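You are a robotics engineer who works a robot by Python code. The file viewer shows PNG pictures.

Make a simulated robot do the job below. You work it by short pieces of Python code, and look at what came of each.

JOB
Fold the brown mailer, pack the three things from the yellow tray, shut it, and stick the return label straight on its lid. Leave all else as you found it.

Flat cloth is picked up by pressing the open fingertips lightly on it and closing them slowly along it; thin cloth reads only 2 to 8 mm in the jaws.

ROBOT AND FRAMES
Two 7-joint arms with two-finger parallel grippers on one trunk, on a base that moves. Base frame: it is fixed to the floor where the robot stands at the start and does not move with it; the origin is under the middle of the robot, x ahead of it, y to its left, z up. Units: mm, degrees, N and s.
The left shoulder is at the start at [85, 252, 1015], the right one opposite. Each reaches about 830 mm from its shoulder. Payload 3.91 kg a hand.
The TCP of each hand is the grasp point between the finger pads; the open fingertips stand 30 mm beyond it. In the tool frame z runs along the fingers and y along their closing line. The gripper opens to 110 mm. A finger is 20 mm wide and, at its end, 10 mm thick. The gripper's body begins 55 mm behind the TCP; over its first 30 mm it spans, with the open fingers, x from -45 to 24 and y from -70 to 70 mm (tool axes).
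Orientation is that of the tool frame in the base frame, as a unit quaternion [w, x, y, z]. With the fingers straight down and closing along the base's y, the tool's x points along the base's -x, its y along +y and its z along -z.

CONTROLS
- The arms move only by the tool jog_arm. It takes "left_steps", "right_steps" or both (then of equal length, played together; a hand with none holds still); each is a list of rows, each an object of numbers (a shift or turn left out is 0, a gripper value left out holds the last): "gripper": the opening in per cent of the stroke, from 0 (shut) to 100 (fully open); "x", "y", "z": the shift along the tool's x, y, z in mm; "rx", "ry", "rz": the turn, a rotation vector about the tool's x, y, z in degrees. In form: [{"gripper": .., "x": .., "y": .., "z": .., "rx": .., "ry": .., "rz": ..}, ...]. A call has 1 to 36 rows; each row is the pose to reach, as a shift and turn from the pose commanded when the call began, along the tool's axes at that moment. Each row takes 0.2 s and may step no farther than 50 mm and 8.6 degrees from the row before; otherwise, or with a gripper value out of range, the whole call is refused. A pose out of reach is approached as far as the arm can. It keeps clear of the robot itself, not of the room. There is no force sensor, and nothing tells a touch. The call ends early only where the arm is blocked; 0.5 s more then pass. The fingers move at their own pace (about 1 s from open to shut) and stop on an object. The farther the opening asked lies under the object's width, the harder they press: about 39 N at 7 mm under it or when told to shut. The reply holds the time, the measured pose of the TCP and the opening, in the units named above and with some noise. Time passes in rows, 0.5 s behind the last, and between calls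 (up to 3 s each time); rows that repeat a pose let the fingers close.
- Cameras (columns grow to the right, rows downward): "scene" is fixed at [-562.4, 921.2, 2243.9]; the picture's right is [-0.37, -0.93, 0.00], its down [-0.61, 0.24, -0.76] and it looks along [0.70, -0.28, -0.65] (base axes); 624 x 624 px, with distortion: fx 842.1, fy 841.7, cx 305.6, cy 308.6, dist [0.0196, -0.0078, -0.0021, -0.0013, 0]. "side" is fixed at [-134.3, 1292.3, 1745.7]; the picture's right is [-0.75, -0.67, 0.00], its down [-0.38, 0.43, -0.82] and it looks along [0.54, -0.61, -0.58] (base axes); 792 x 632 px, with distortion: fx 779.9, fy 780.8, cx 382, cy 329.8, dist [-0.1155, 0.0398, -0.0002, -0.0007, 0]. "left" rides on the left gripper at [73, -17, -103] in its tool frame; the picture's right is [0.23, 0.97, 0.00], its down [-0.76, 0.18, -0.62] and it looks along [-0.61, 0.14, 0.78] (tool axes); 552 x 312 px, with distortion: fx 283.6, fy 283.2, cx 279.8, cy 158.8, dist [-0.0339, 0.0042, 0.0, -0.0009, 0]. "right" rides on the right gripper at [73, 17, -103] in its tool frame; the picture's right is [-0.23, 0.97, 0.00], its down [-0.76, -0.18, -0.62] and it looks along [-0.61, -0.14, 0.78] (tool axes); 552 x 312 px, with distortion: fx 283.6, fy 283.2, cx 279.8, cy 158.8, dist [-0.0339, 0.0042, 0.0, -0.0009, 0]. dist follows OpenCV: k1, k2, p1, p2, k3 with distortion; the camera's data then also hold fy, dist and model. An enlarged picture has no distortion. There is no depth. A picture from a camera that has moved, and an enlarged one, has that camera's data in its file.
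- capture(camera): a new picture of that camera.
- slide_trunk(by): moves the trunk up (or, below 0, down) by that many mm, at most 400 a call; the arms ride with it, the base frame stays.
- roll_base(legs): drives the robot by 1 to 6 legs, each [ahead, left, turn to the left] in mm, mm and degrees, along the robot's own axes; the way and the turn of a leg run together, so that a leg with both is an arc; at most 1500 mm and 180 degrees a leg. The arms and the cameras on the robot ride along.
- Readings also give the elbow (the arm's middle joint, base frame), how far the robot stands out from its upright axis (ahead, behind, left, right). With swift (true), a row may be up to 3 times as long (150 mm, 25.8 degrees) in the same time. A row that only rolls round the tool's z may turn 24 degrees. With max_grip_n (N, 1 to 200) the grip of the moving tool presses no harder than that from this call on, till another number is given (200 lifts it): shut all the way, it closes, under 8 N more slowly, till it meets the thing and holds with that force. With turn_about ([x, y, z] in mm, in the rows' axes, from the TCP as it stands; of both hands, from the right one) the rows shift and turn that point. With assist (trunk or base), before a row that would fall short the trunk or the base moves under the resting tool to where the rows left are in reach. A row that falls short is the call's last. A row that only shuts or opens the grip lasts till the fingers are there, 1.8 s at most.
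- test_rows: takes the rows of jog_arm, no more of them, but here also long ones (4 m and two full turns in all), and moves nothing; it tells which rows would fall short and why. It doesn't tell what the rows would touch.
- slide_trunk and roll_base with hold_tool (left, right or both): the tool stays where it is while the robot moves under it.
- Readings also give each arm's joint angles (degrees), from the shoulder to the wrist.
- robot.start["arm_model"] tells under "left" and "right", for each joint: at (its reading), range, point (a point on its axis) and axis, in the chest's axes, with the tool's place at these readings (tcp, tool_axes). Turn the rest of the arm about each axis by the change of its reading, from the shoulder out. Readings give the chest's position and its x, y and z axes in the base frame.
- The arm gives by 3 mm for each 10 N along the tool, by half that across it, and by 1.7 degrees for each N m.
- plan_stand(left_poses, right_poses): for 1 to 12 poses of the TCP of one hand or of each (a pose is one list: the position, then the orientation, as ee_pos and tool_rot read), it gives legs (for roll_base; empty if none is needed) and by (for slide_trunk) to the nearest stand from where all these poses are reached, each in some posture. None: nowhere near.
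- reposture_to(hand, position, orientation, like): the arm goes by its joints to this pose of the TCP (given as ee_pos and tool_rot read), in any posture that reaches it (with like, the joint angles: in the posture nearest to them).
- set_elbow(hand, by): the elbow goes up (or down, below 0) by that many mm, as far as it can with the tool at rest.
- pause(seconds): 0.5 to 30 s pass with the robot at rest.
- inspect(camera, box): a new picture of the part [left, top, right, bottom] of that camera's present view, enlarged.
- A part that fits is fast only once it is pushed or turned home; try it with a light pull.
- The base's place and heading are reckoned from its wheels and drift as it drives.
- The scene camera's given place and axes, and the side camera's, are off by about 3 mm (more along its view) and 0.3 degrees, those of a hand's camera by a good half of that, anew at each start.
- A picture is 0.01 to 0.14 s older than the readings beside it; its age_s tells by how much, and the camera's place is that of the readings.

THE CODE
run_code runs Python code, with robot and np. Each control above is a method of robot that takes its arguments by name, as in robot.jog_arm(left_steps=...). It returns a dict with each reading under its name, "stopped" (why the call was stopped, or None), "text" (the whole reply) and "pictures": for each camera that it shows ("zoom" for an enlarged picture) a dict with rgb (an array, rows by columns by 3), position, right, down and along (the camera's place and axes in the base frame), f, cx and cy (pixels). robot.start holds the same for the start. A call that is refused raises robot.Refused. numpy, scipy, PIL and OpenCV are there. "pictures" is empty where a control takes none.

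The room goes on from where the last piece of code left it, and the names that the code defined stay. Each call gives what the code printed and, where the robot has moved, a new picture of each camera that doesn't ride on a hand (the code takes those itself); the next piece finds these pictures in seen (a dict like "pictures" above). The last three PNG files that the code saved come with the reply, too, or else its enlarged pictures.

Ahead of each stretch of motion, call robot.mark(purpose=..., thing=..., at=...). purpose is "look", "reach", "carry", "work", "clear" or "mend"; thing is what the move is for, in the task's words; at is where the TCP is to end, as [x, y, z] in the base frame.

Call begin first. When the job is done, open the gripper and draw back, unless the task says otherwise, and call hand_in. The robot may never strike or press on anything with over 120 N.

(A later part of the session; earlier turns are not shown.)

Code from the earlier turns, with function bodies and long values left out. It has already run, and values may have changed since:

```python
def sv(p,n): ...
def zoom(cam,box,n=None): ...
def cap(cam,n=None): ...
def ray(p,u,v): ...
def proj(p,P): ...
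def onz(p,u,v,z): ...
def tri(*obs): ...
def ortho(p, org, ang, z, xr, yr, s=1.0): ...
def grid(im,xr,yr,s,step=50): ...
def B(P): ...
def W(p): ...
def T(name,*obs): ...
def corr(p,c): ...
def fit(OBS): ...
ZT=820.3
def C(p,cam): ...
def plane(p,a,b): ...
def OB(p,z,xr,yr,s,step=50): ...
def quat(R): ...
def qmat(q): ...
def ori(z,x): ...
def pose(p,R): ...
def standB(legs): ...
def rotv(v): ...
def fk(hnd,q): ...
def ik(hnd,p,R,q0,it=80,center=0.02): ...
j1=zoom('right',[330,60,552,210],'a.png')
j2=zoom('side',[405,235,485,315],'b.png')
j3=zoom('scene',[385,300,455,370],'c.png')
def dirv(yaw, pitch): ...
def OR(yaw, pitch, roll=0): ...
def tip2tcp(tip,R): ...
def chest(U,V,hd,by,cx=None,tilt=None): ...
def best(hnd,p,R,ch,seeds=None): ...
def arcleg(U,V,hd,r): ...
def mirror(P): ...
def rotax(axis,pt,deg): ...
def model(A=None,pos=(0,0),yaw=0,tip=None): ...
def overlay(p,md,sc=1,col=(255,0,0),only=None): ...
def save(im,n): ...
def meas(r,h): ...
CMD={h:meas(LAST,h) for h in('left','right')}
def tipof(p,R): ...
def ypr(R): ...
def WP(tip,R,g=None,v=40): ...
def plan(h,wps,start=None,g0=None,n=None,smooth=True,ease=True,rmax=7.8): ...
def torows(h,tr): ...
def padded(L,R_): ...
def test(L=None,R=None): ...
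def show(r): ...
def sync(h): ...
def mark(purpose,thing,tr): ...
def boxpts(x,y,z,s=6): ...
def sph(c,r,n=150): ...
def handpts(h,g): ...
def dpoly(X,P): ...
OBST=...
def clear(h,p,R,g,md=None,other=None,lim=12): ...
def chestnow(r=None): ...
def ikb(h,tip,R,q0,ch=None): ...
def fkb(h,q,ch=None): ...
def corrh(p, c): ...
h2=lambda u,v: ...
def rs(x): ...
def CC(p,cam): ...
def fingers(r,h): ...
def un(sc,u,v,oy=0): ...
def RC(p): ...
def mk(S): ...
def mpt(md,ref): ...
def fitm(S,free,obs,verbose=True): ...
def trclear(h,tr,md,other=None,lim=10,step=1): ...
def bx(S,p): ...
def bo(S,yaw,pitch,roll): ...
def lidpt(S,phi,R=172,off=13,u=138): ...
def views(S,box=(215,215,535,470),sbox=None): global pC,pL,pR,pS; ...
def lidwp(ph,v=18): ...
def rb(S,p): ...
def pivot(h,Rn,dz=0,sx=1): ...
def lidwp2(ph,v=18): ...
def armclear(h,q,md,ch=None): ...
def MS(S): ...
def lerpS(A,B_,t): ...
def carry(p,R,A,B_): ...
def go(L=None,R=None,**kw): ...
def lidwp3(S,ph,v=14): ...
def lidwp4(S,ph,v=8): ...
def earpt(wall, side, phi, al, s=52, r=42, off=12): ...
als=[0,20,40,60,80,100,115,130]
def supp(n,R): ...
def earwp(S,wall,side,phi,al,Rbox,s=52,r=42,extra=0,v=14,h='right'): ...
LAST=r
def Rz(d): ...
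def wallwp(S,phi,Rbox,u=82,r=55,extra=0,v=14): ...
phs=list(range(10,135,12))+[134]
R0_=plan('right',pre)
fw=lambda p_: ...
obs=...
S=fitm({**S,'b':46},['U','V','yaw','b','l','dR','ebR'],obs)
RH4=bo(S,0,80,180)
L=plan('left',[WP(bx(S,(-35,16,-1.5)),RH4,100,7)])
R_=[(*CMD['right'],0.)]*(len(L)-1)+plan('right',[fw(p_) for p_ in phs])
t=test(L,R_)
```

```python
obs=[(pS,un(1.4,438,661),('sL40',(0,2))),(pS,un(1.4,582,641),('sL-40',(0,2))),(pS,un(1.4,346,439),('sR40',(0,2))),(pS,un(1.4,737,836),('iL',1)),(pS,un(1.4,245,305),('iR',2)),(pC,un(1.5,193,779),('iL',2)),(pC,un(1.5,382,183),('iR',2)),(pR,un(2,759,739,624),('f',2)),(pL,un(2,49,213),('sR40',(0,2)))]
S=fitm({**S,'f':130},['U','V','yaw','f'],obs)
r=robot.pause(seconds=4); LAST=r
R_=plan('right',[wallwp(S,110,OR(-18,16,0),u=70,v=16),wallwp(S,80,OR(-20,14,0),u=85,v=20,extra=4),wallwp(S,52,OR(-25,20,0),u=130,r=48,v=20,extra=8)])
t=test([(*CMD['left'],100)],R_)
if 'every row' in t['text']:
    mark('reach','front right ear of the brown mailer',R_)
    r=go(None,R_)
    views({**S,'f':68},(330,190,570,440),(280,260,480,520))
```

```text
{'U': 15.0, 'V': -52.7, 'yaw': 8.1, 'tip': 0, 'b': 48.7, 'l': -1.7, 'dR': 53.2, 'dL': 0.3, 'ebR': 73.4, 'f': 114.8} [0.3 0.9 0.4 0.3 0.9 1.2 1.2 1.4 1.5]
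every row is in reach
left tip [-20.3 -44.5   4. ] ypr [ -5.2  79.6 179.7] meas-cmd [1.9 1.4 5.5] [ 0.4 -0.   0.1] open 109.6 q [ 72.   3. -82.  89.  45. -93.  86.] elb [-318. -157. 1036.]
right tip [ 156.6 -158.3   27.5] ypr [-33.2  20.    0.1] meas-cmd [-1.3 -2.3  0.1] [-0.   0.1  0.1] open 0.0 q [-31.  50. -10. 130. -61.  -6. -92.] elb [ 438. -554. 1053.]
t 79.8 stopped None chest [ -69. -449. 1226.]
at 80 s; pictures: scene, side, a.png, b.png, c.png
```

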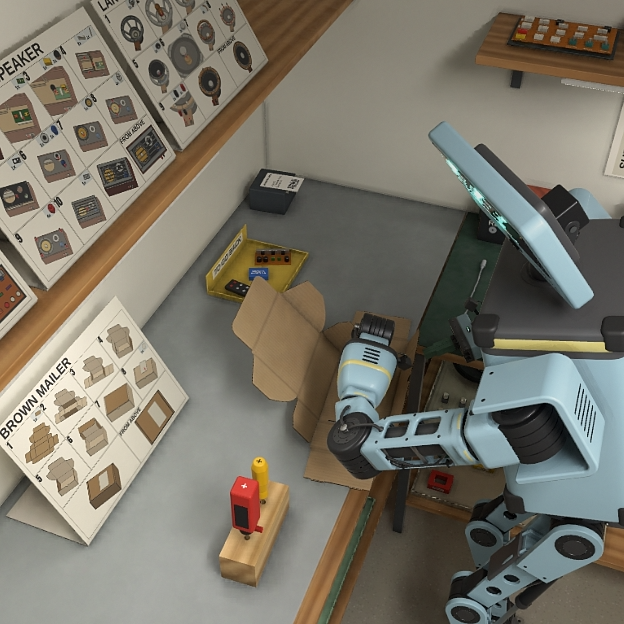

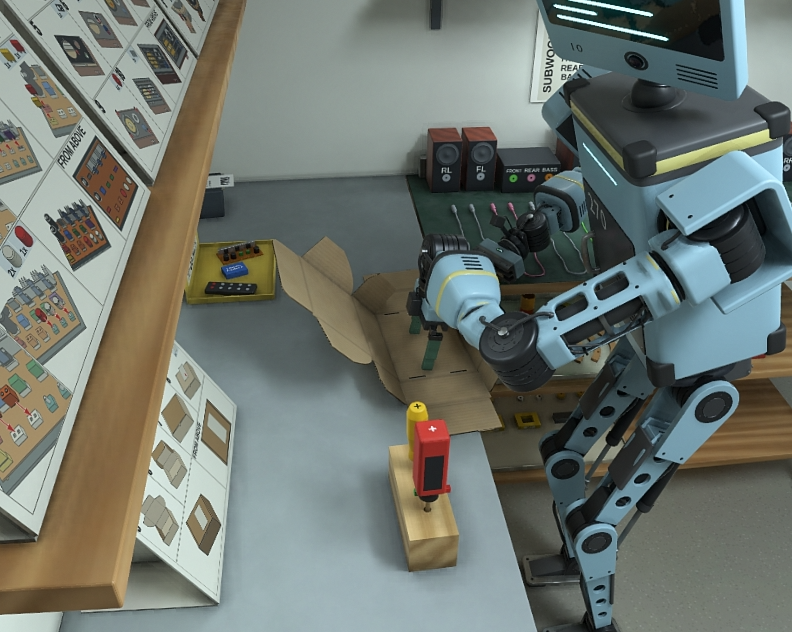

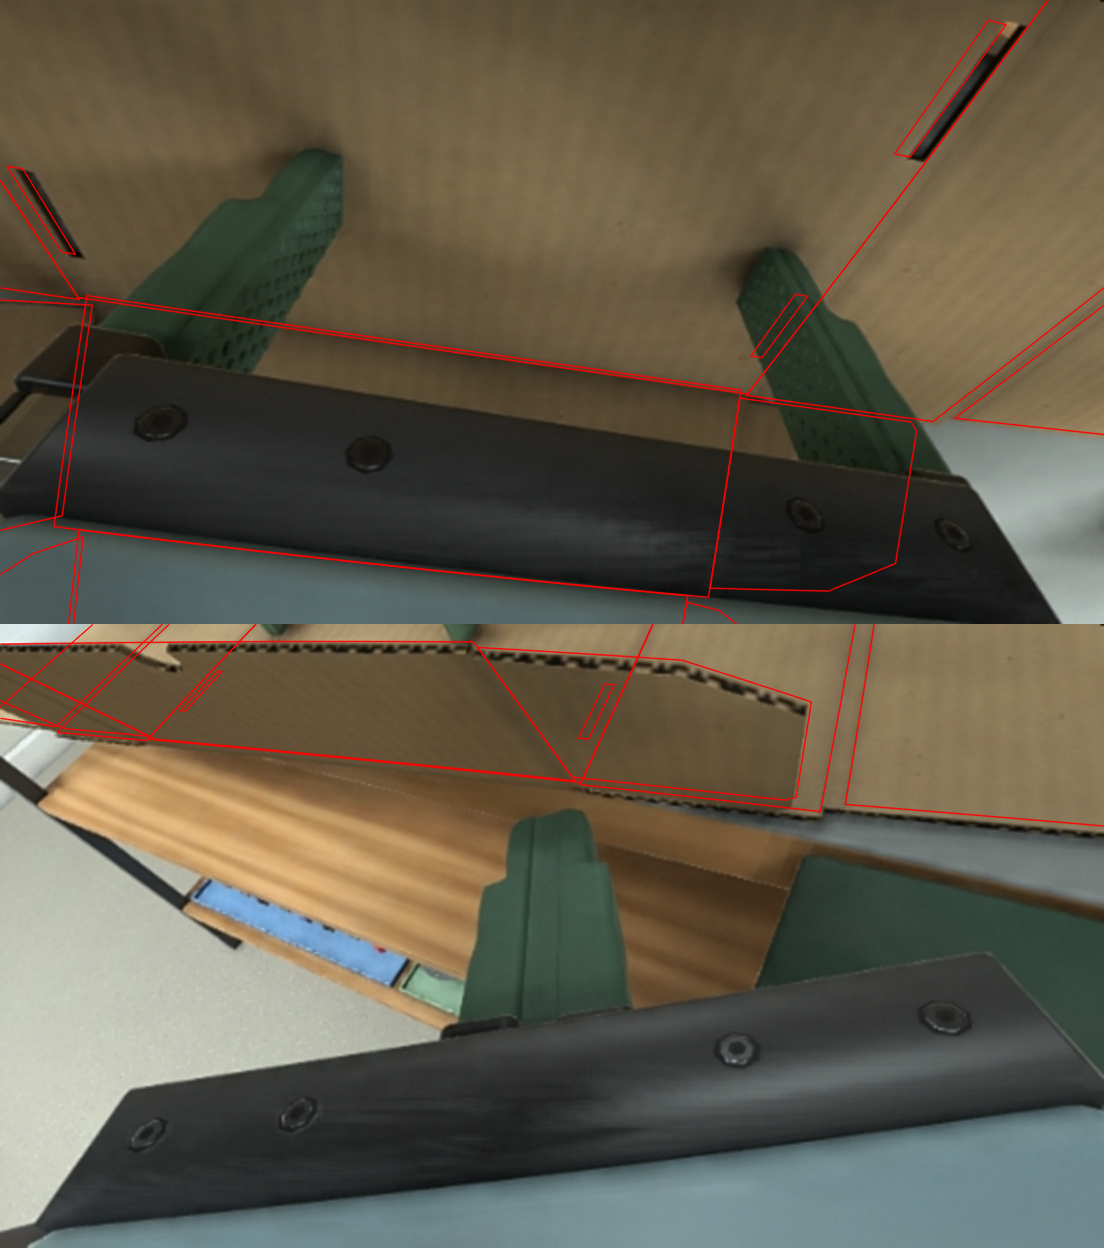

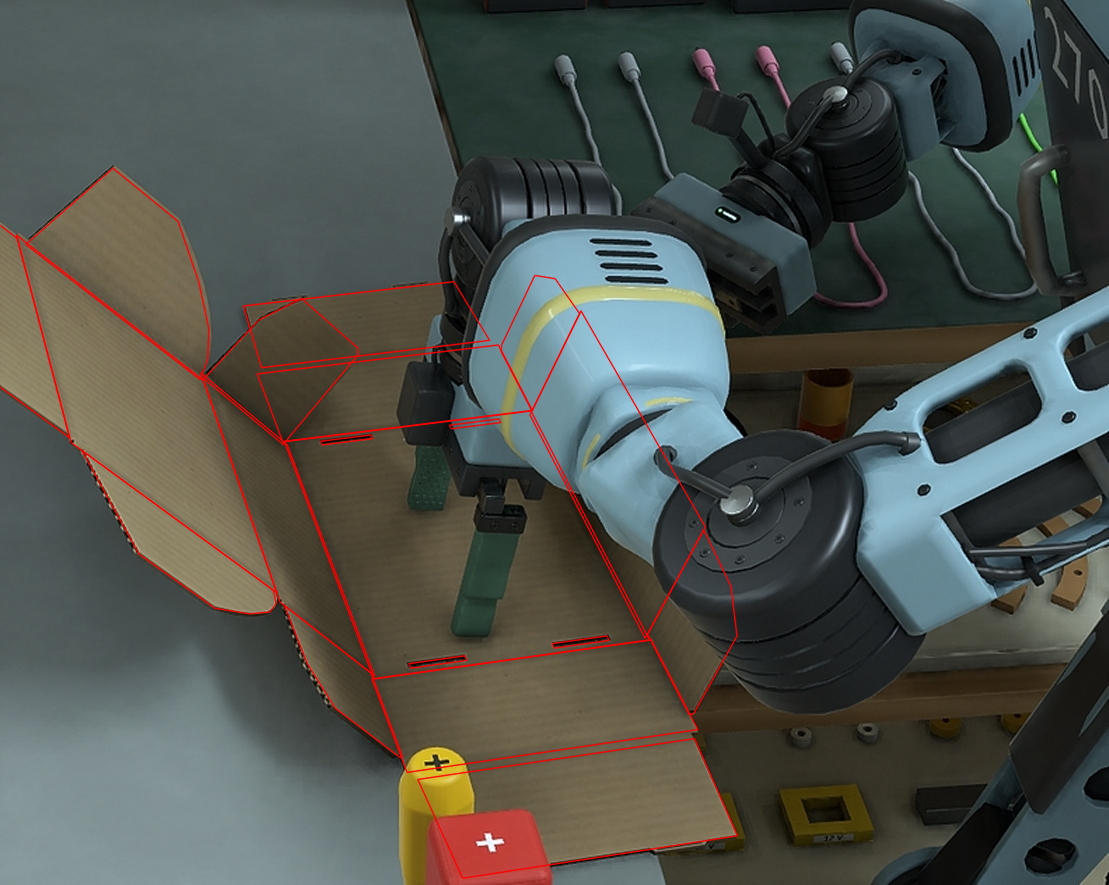

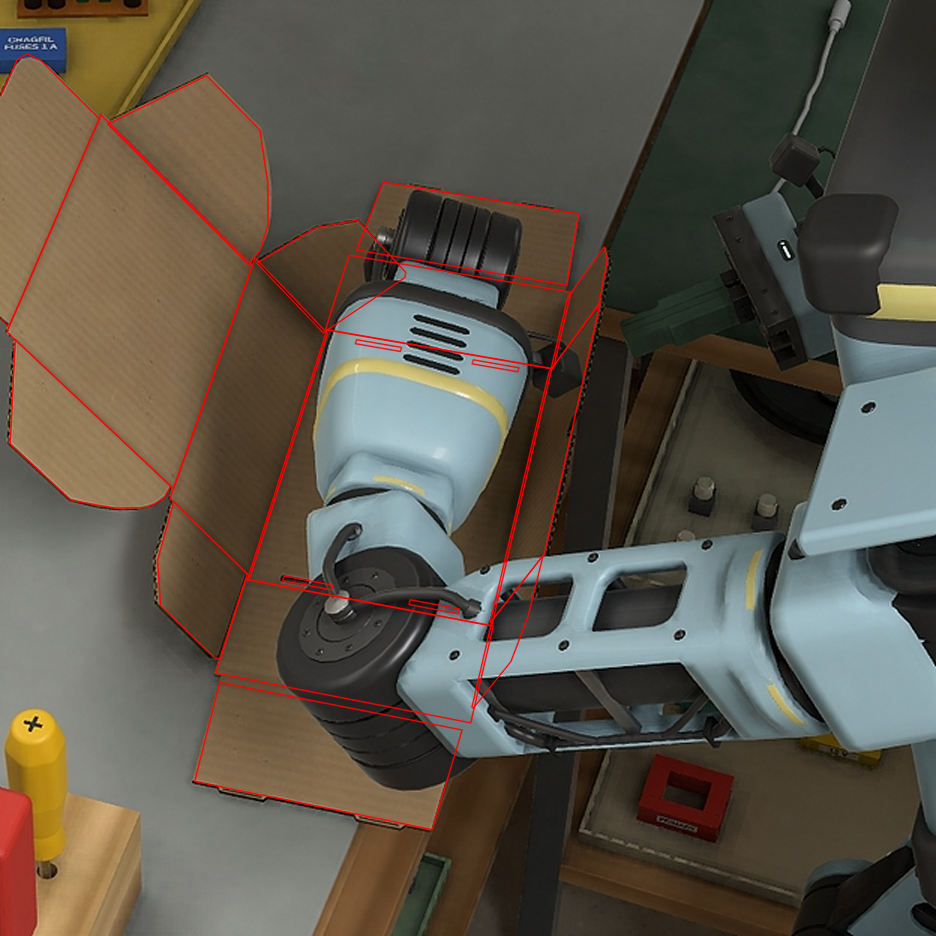

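```python
gz=RC(zoom('right',[330,60,552,185],'a.png'))
T('green corner',(pR,*un(2,807,856,624)),(RC(j1),206,242),(C(j2,'side'),358,421),(C(j3,'scene'),253,391))
T('green corner',(pR,*un(2,807,856,624)),(RC(j1),206,242))
T('green corner',(pR,*un(2,807,856,624)),(C(j2,'side'),358,421))
for uv in [(270,759),(500,797),(690,822),(1100,906)]: print(B(onz(pR,*un(2,*uv,624),ZT)))
for uv in [(823,809),(1100,829),(590,785)]: print('flap',B(onz(pR,*un(2,*uv,624),ZT+3)))
print(mk(S)['oR'],mk(S)['iR'])
obs=[(pR,un(2,476,647,624),('f',2)),(pR,un(2,806,705,624),('efR',3)),(pR,un(2,681,665,624),('efR',4)),(pC,un(1.5,607,246),('efR',4))]
S=fitm({**S,'f':68},['f','efR'],obs)
```

```text
green corner [ 217.71 -115.45  818.28] [0.9, 1.1, 0.5, 0.3]
green corner [ 218.06 -112.99  815.44] [0.6, 0.6]
green corner [ 218.56 -115.63  818.08] [0.3, 0.3]
[  -5.81 -135.65  820.3 ]
[ 113.1  -125.01  820.3 ]
[ 181.73 -115.84  820.3 ]
[ 289.25 -110.13  820.3 ]
flap [ 218.17 -101.55  823.3 ]
flap [285.91 -87.28 823.3 ]
flap [ 144.54 -112.92  823.3 ]
[[ 140.83 -113.58  823.3 ]
 [ 217.56 -102.66  823.3 ]
 [ 195.58   51.79  823.3 ]
 [ 118.85   40.87  823.3 ]] [[223.43 -97.78 823.3 ]
 [297.69 -83.68 823.3 ]
 [277.82  55.91 823.3 ]
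 [202.58  48.74 823.3 ]]
{'U': 15.0, 'V': -52.7, 'yaw': 8.1, 'tip': 0, 'b': 48.7, 'l': -1.7, 'dR': 53.2, 'dL': 0.3, 'ebR': 73.4, 'f': 67.3, 'efR': -0.0} [0.9 0.8 0.2 9.5]
at 80 s; pictures: a.png
```

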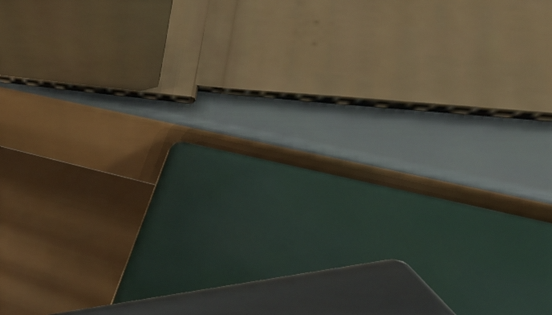

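```python
CMD['right']=meas(LAST,'right')
phe=[67,72,73,71,68,66,64,63]
arc=[earwp(S,-1,1,p_,a_,OR(np.interp(a_,[0,40,100,130],[-40,-60,-88,-92]),20,0),extra=6*(a_==0)+3*(a_==20)) for a_,p_ in zip(als,phe)]
R_=plan('right',arc); t=test([(*CMD['left'],100)],R_)
Hs=CMD['left']+(100,)
for w,a_,p_ in zip(arc,als,phe): print(a_,tipof(*w[:2]).round(),clear('right',w[0],w[1],0,mk({**S,'f':p_,'efR':a_}),Hs,8))
if 'every row' in t['text']:
    mark('work','front right ear of the brown mailer',R_)
    r=go(None,R_)
    views({**S,'f':63,'efR':130},(330,190,570,440))
```

```text
every row is in reach
0 [ 191. -139.   33.] {'fing-efR': 8}
20 [ 189. -114.   43.] {'fing-efR': 4}
40 [178. -94.  50.] {'fing-efR': 0}
60 [163. -84.  55.] {'fing-efR': 0}
80 [144. -81.  59.] {'fing-efR': 0}
100 [127. -84.  61.] {'fing-efR': 0}
115 [115. -90.  61.] {'fing-efR': 0}
130 [104. -98.  59.] {'fing-efR': 0}
left tip [-20.3 -44.8   4. ] ypr [  -5.7   79.8 -179.7] meas-cmd [1.9 1.2 5.5] [0.2 0.1 0.1] open 109.6 q [ 72.   3. -82.  90.  45. -94.  86.] elb [-317. -155. 1032.]
right tip [105.  -97.2  58.3] ypr [-100.3   20.    -0.1] meas-cmd [ 1.5  1.2 -0.6] [0.1 0.  0.2] open 0.0 q [ 29.  50. -29.  98. -60.  73. -89.] elb [ 424. -340. 1003.]
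t 83.6 stopped None chest [ -69. -448. 1223.]
at 84 s; pictures: scene, side, a.png, b.png
```

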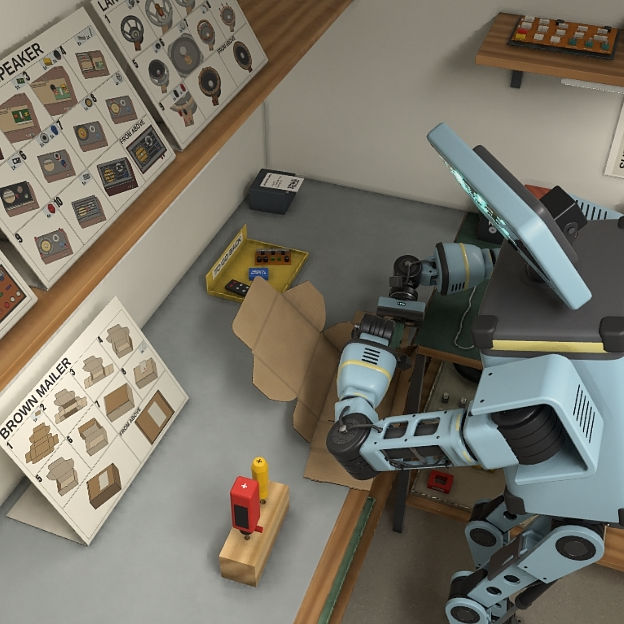

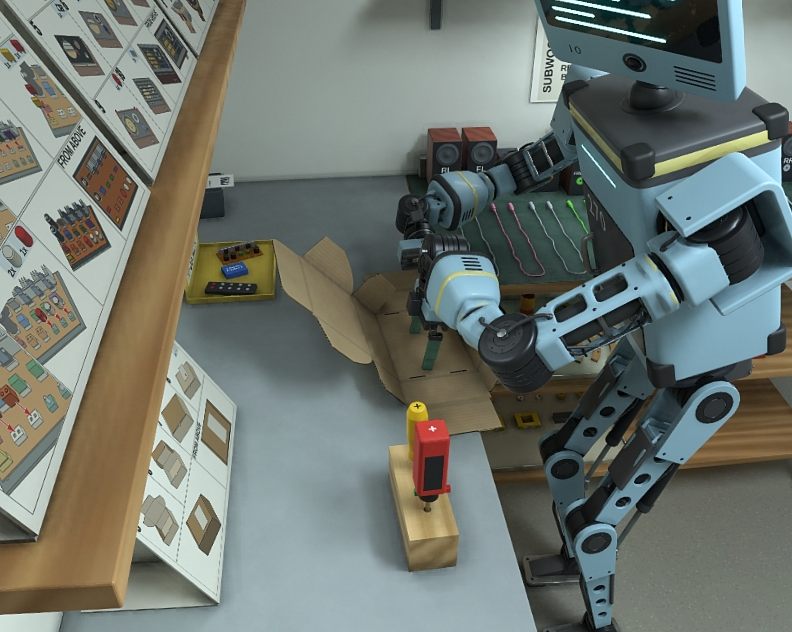

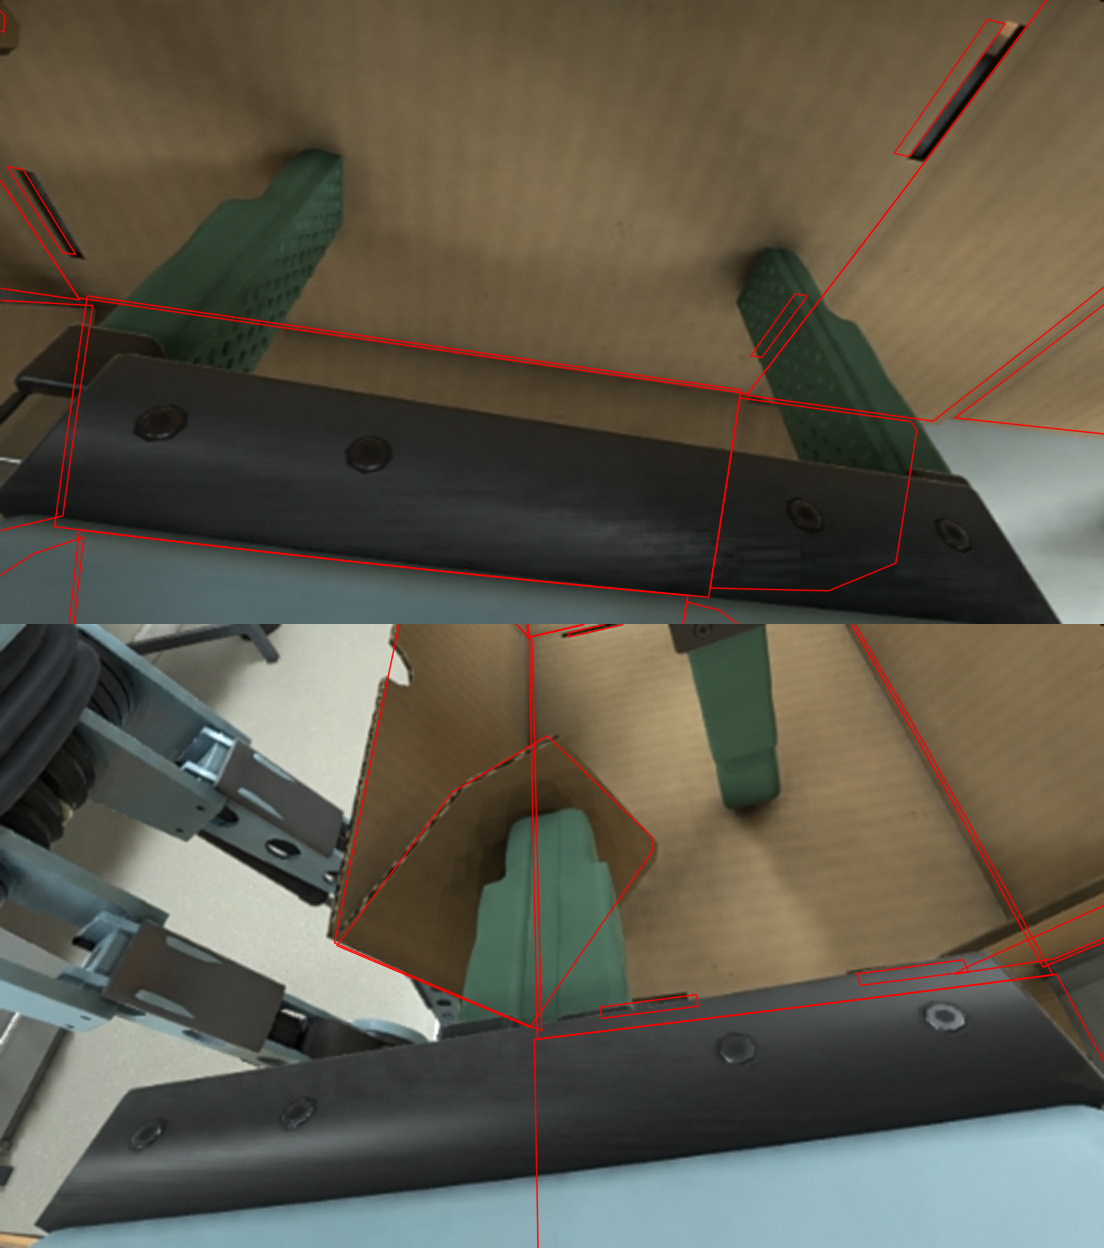

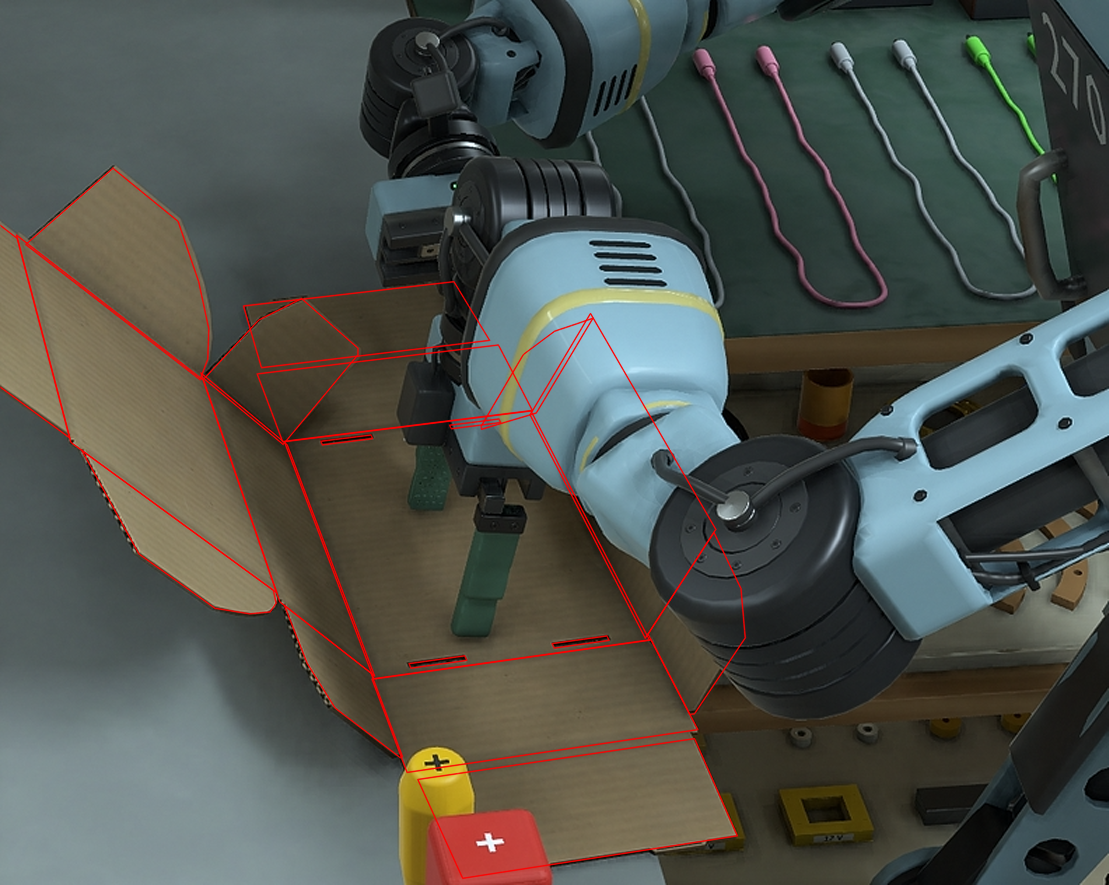

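```python
CMD['right']=meas(LAST,'right')
S.update(f=67,efR=72)
S1={**S,'U':15,'V':-69,'yaw':1.5}
RS=OR(0,36,0)
R_=plan('right',[WP(rb(S,(150,-62,60)),bo(S,-80,22,0),0,25),WP((190,-155,48),OR(-45,28,0),0,35),WP((172,-172,22),RS,0,25)])
ts=[0,0,0,0,.1,.3,.55,.8,1.0,1.1]
L=[(*carry(*CMD['left'],S,lerpS(S,S1,t)),100.) for t in ts]
t=test(L,R_); print(len(R_))
trclear('right',R_,lambda i:mk(lerpS(S,S1,min(1,ts[min(i,9)]))),L,8)
if 'every row' in t['text']:
    mark('reach','right side wall of the brown mailer',R_)
    r=go(L,R_)
    S=S1; views(S,(330,190,570,440),(280,260,480,520))
```

```text
every row is in reach
16
0 [120. -96.  59.] {'fing-efR': 0}
1 [148. -94.  60.] {'fing-efR': 0}
2 [167. -94.  60.] {}
3 [174. -96.  60.] {}
4 [ 179. -105.   59.] {}
5 [ 184. -118.   57.] {}
6 [ 187. -132.   54.] {}
7 [ 189. -145.   51.] {}
8 [ 190. -154.   49.] {}
9 [ 190. -158.   46.] {}
10 [ 189. -162.   42.] {}
11 [ 187. -166.   39.] {}
12 [ 184. -169.   34.] {}
13 [ 180. -171.   30.] {}
14 [ 175. -172.   25.] {}
15 [ 172. -172.   22.] {}
left tip [-19.5 -56.3   4. ] ypr [  1.6  79.3 179.9] meas-cmd [1.5 2.7 5.5] [ 0.7 -0.   0.5] open 109.6 q [ 73.   4. -84.  93.  45. -93.  82.] elb [-324. -156. 1033.]
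right tip [ 169.3 -172.7   21.1] ypr [ 0.2 35.9 -0. ] meas-cmd [-2.8 -0.7 -0.9] [ 0.1 -0.  -0.1] open 0.0 q [ -18.   47.  -32.  144.  -38.  -62. -111.] elb [ 417. -533. 1007.]
t 87.2 stopped None chest [ -69. -446. 1222.]
at 87 s; pictures: scene, side, a.png, b.png, c.png
```

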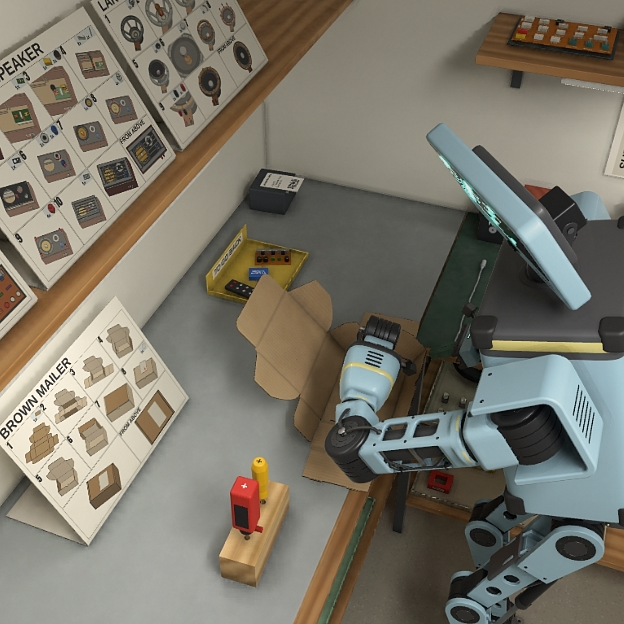

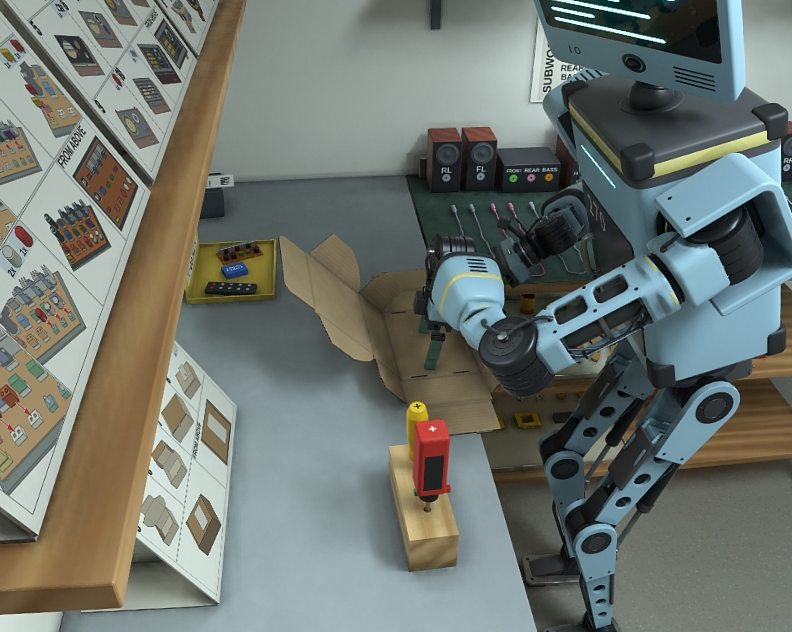

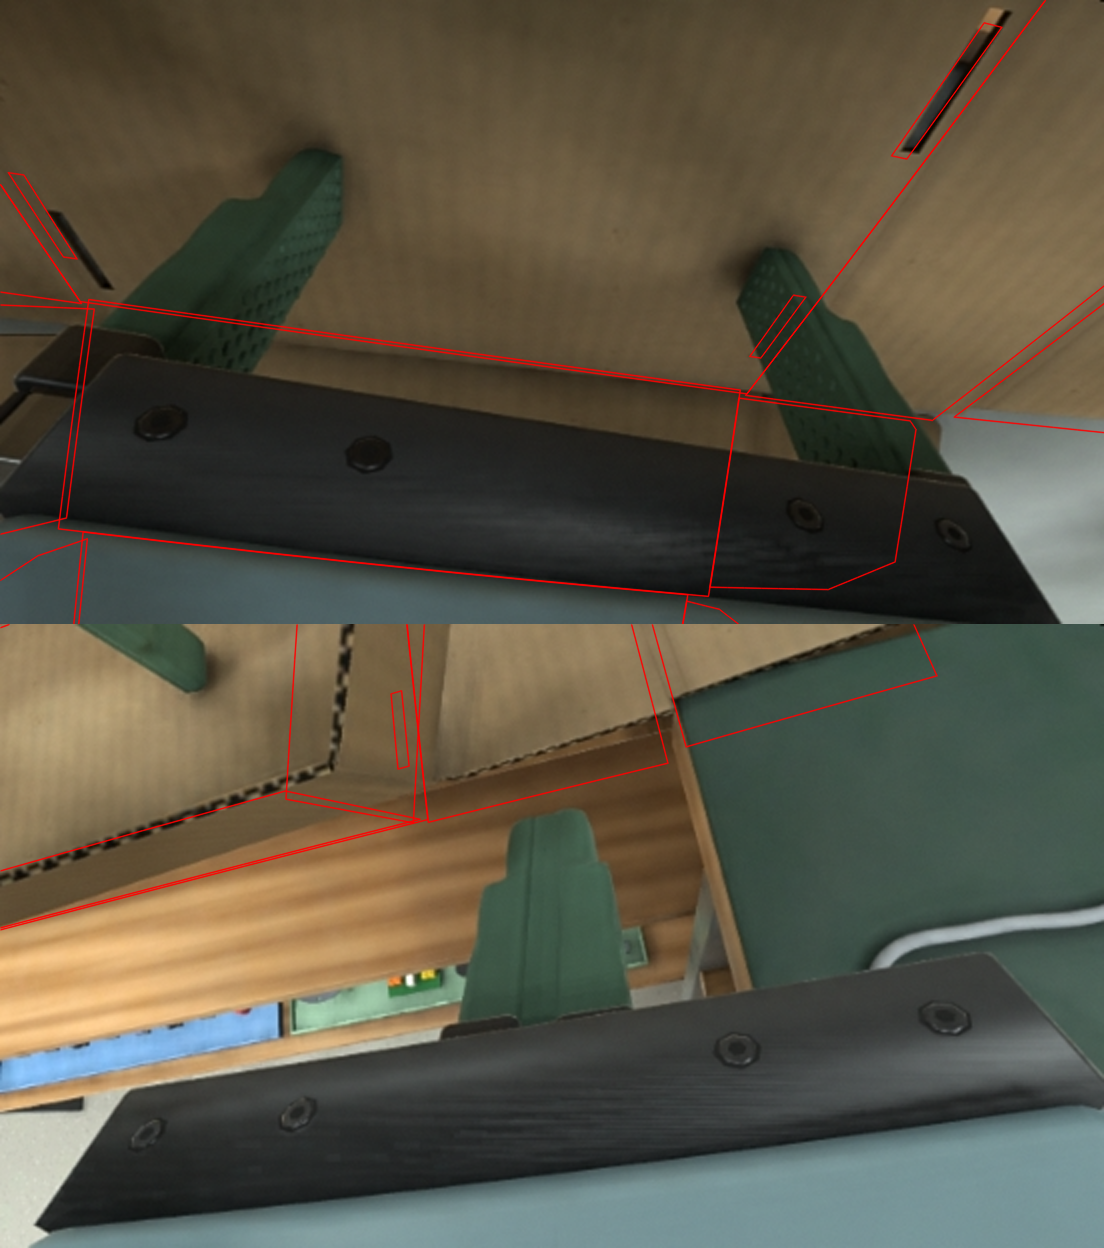

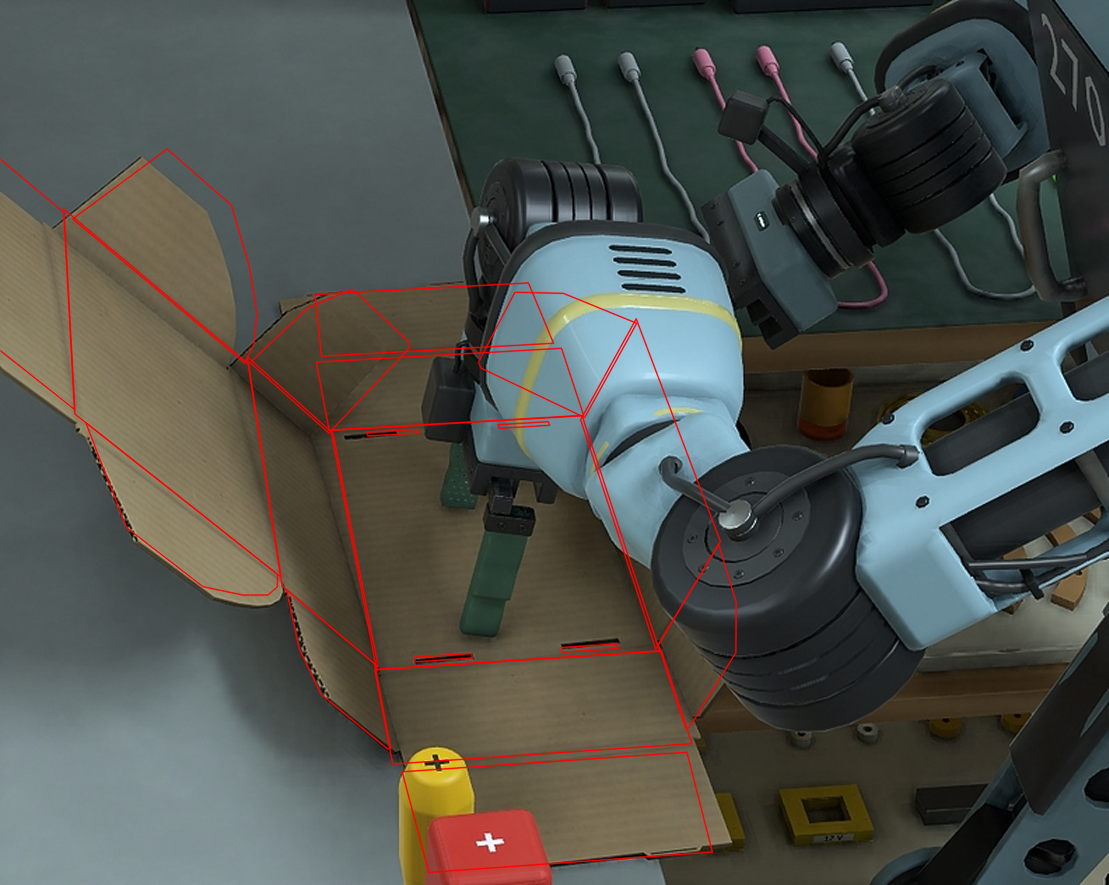

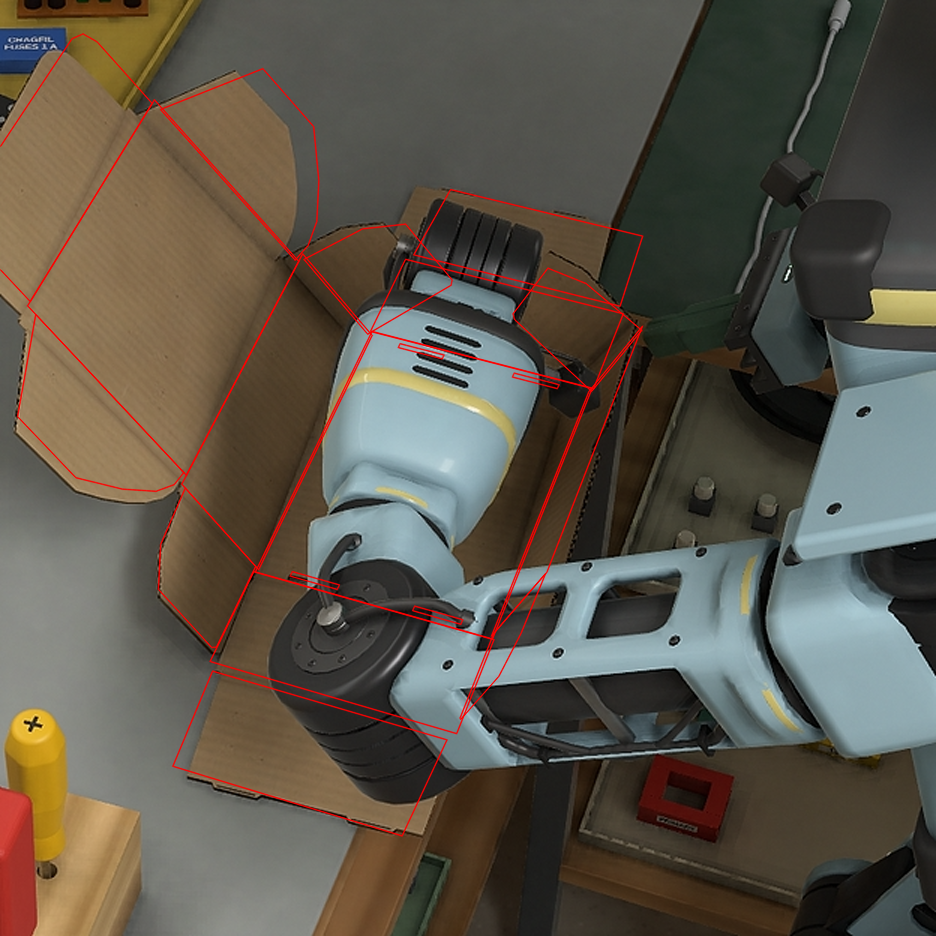

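```python
import inspect as _i
print(OBST)
S.update(U=14,V=-62,yaw=5.5)
views(S,(215,215,535,470),(200,220,440,460))
```

```text
{'bench': ((-1000, 830), (-114, 540), (780, 820.3)), 'green': ((215, 830), (-900, -114), (780, 820.3)), 'block': ((-535, -352), (-38, 42), (820.3, 870.3)), 'yellow': ((-422, -388), (-6, 28), (820.3, 1018)), 'red': ((-510, -464), (-22, 24), (820.3, 1048)), 'tray': ((198, 470), (255, 470), (820.3, 842.3))}
at 87 s; pictures: a.png, b.png, c.png
```

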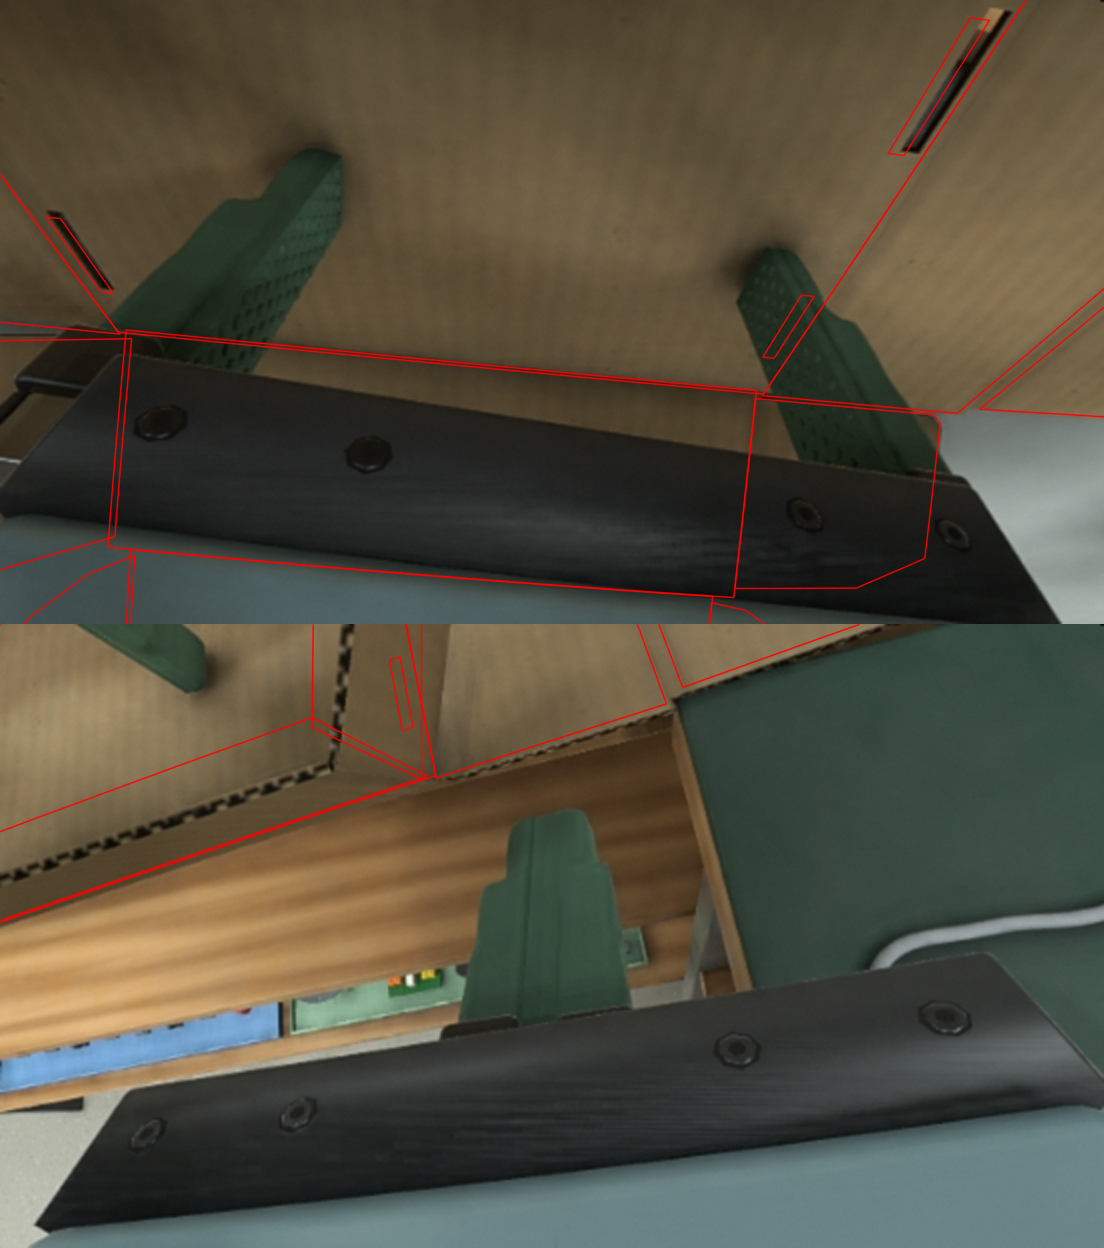

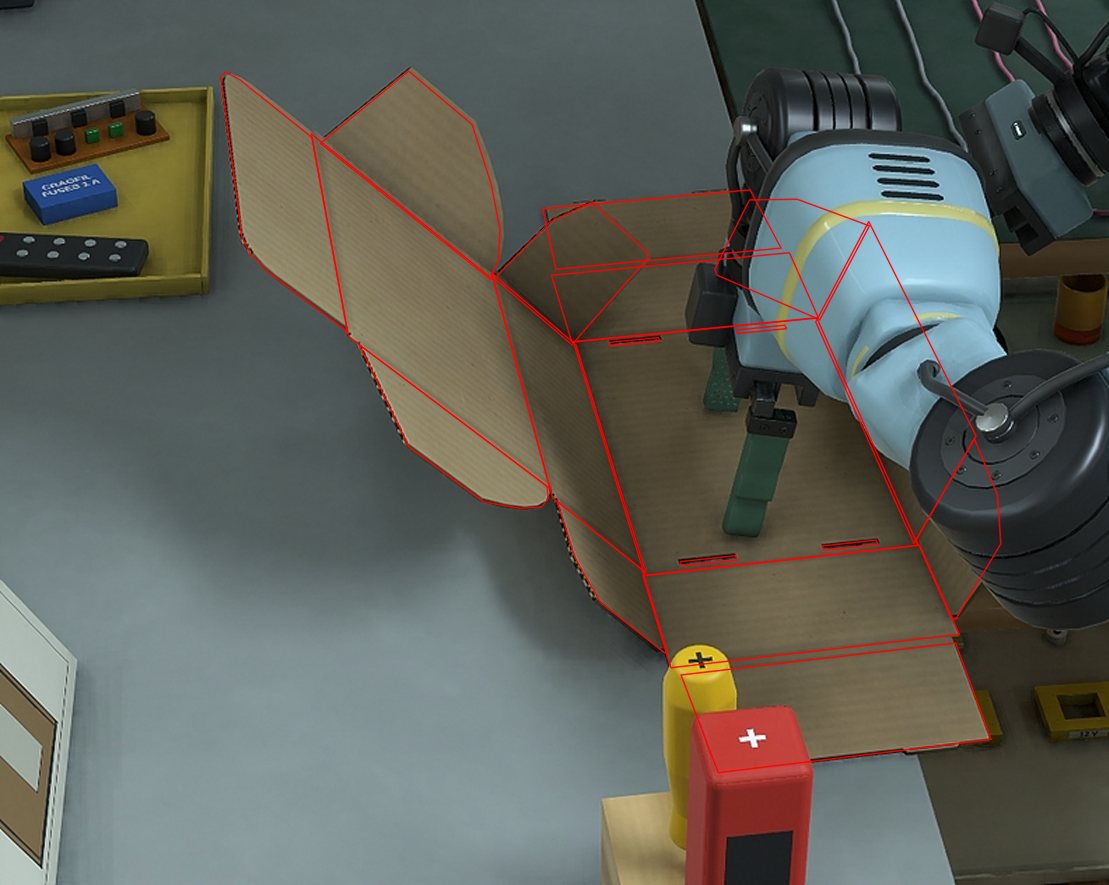

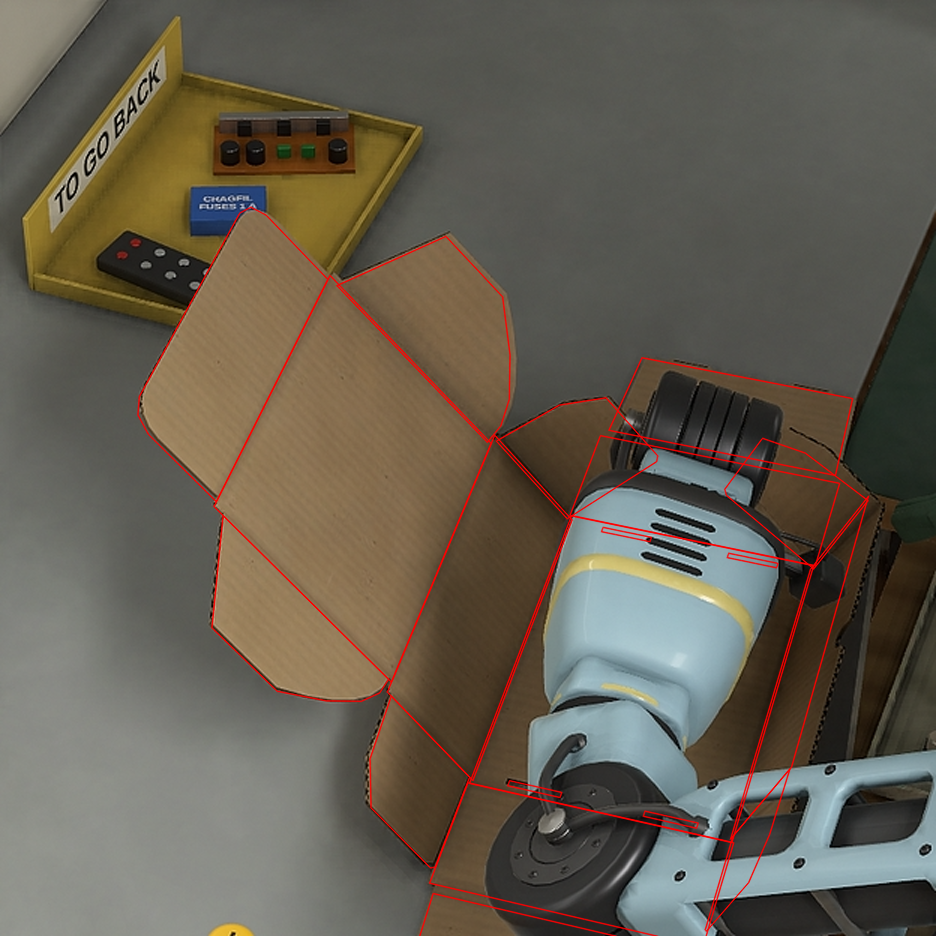

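```python
obs=[(pS,un(1.4,708,559),('sL40',(0,1,2,3))),(pS,un(1.4,850,544),('sL-40',(0,1,2,3))),(pS,un(1.4,635,340),('sR40',(0,1,2,3))),
(pS,un(1.4,544,209),('iR',2)),(pS,un(1.4,990,740),('iL',1)),(pC,un(1.5,643,358),('iR',2)),(pC,un(1.5,854,398),('iR',1)),(pR,un(2,333,768,624),('f',2)),(pC,un(1.5,881,503),('f',2)),(pR,un(2,440,781,624),('oR',0))]
S=fitm(S,['U','V','yaw','f'],obs)
z=RC(zoom('right',[190,0,410,124])); save(overlay(z,mk(S),1.6),'a.png')
print(LAST['text'])
for h in('left','right'): print(h,tipof(*CMD[h]).round(1),ypr(CMD[h][1]))
```

```text
{'U': 14.6, 'V': -62.4, 'yaw': 5.4, 'tip': 0, 'b': 48.7, 'l': -1.7, 'dR': 53.2, 'dL': 0.3, 'ebR': 73.4, 'f': 60.0, 'efR': 72} [0.4 0.1 0.4 1.  0.7 0.8 0.1 0.9 0.8 1.1]
time_s: 87.2
left_ee_pos: [618.5, 310.6, 853.8]
left_tool_rot: [0.086, -0.377, 0.921, 0.035]
left_opening: 109.6
left_joint angles: [72.6, 4.3, -83.6, 93.1, 45.4, -93.2, 81.9]
left_elbow: [334.3, 454.4, 1032.8]
right_ee_pos: [660.5, 82.2, 859.0]
right_tool_rot: [-0.177, 0.82, 0.347, 0.419]
right_opening: 0.0
right_joint angles: [-18.2, 47.0, -32.2, 143.9, -37.6, -61.8, -111.0]
right_elbow: [605.7, -331.5, 1007.4]
left joints allow a turn about the tool's z of: [270.0, -120.0]
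right joints allow a turn about the tool's z of: [160.0, -80.0]
trunk travel left (down, up): [-473.0, 41.0]
robot x, y, heading: [308.1, 53.5, 47.5]
stands out: [432.0, 280.0, 317.0, 561.0]
chest position: [316.3, 68.4, 1222.0]
chest axes: [[0.6474, 0.7051, -0.2893], [-0.7367, 0.6762, -0.0002], [0.1955, 0.2132, 0.9572]]
left [-21.  -59.4  -1.5] (np.float64(1.9600000000000064), np.float64(79.99999999999999), np.float64(180.0))
right [ 172. -172.   22.] (np.float64(0.0), np.float64(36.0), np.float64(9.237489886999098e-15))
at 87 s; pictures: a.png
```

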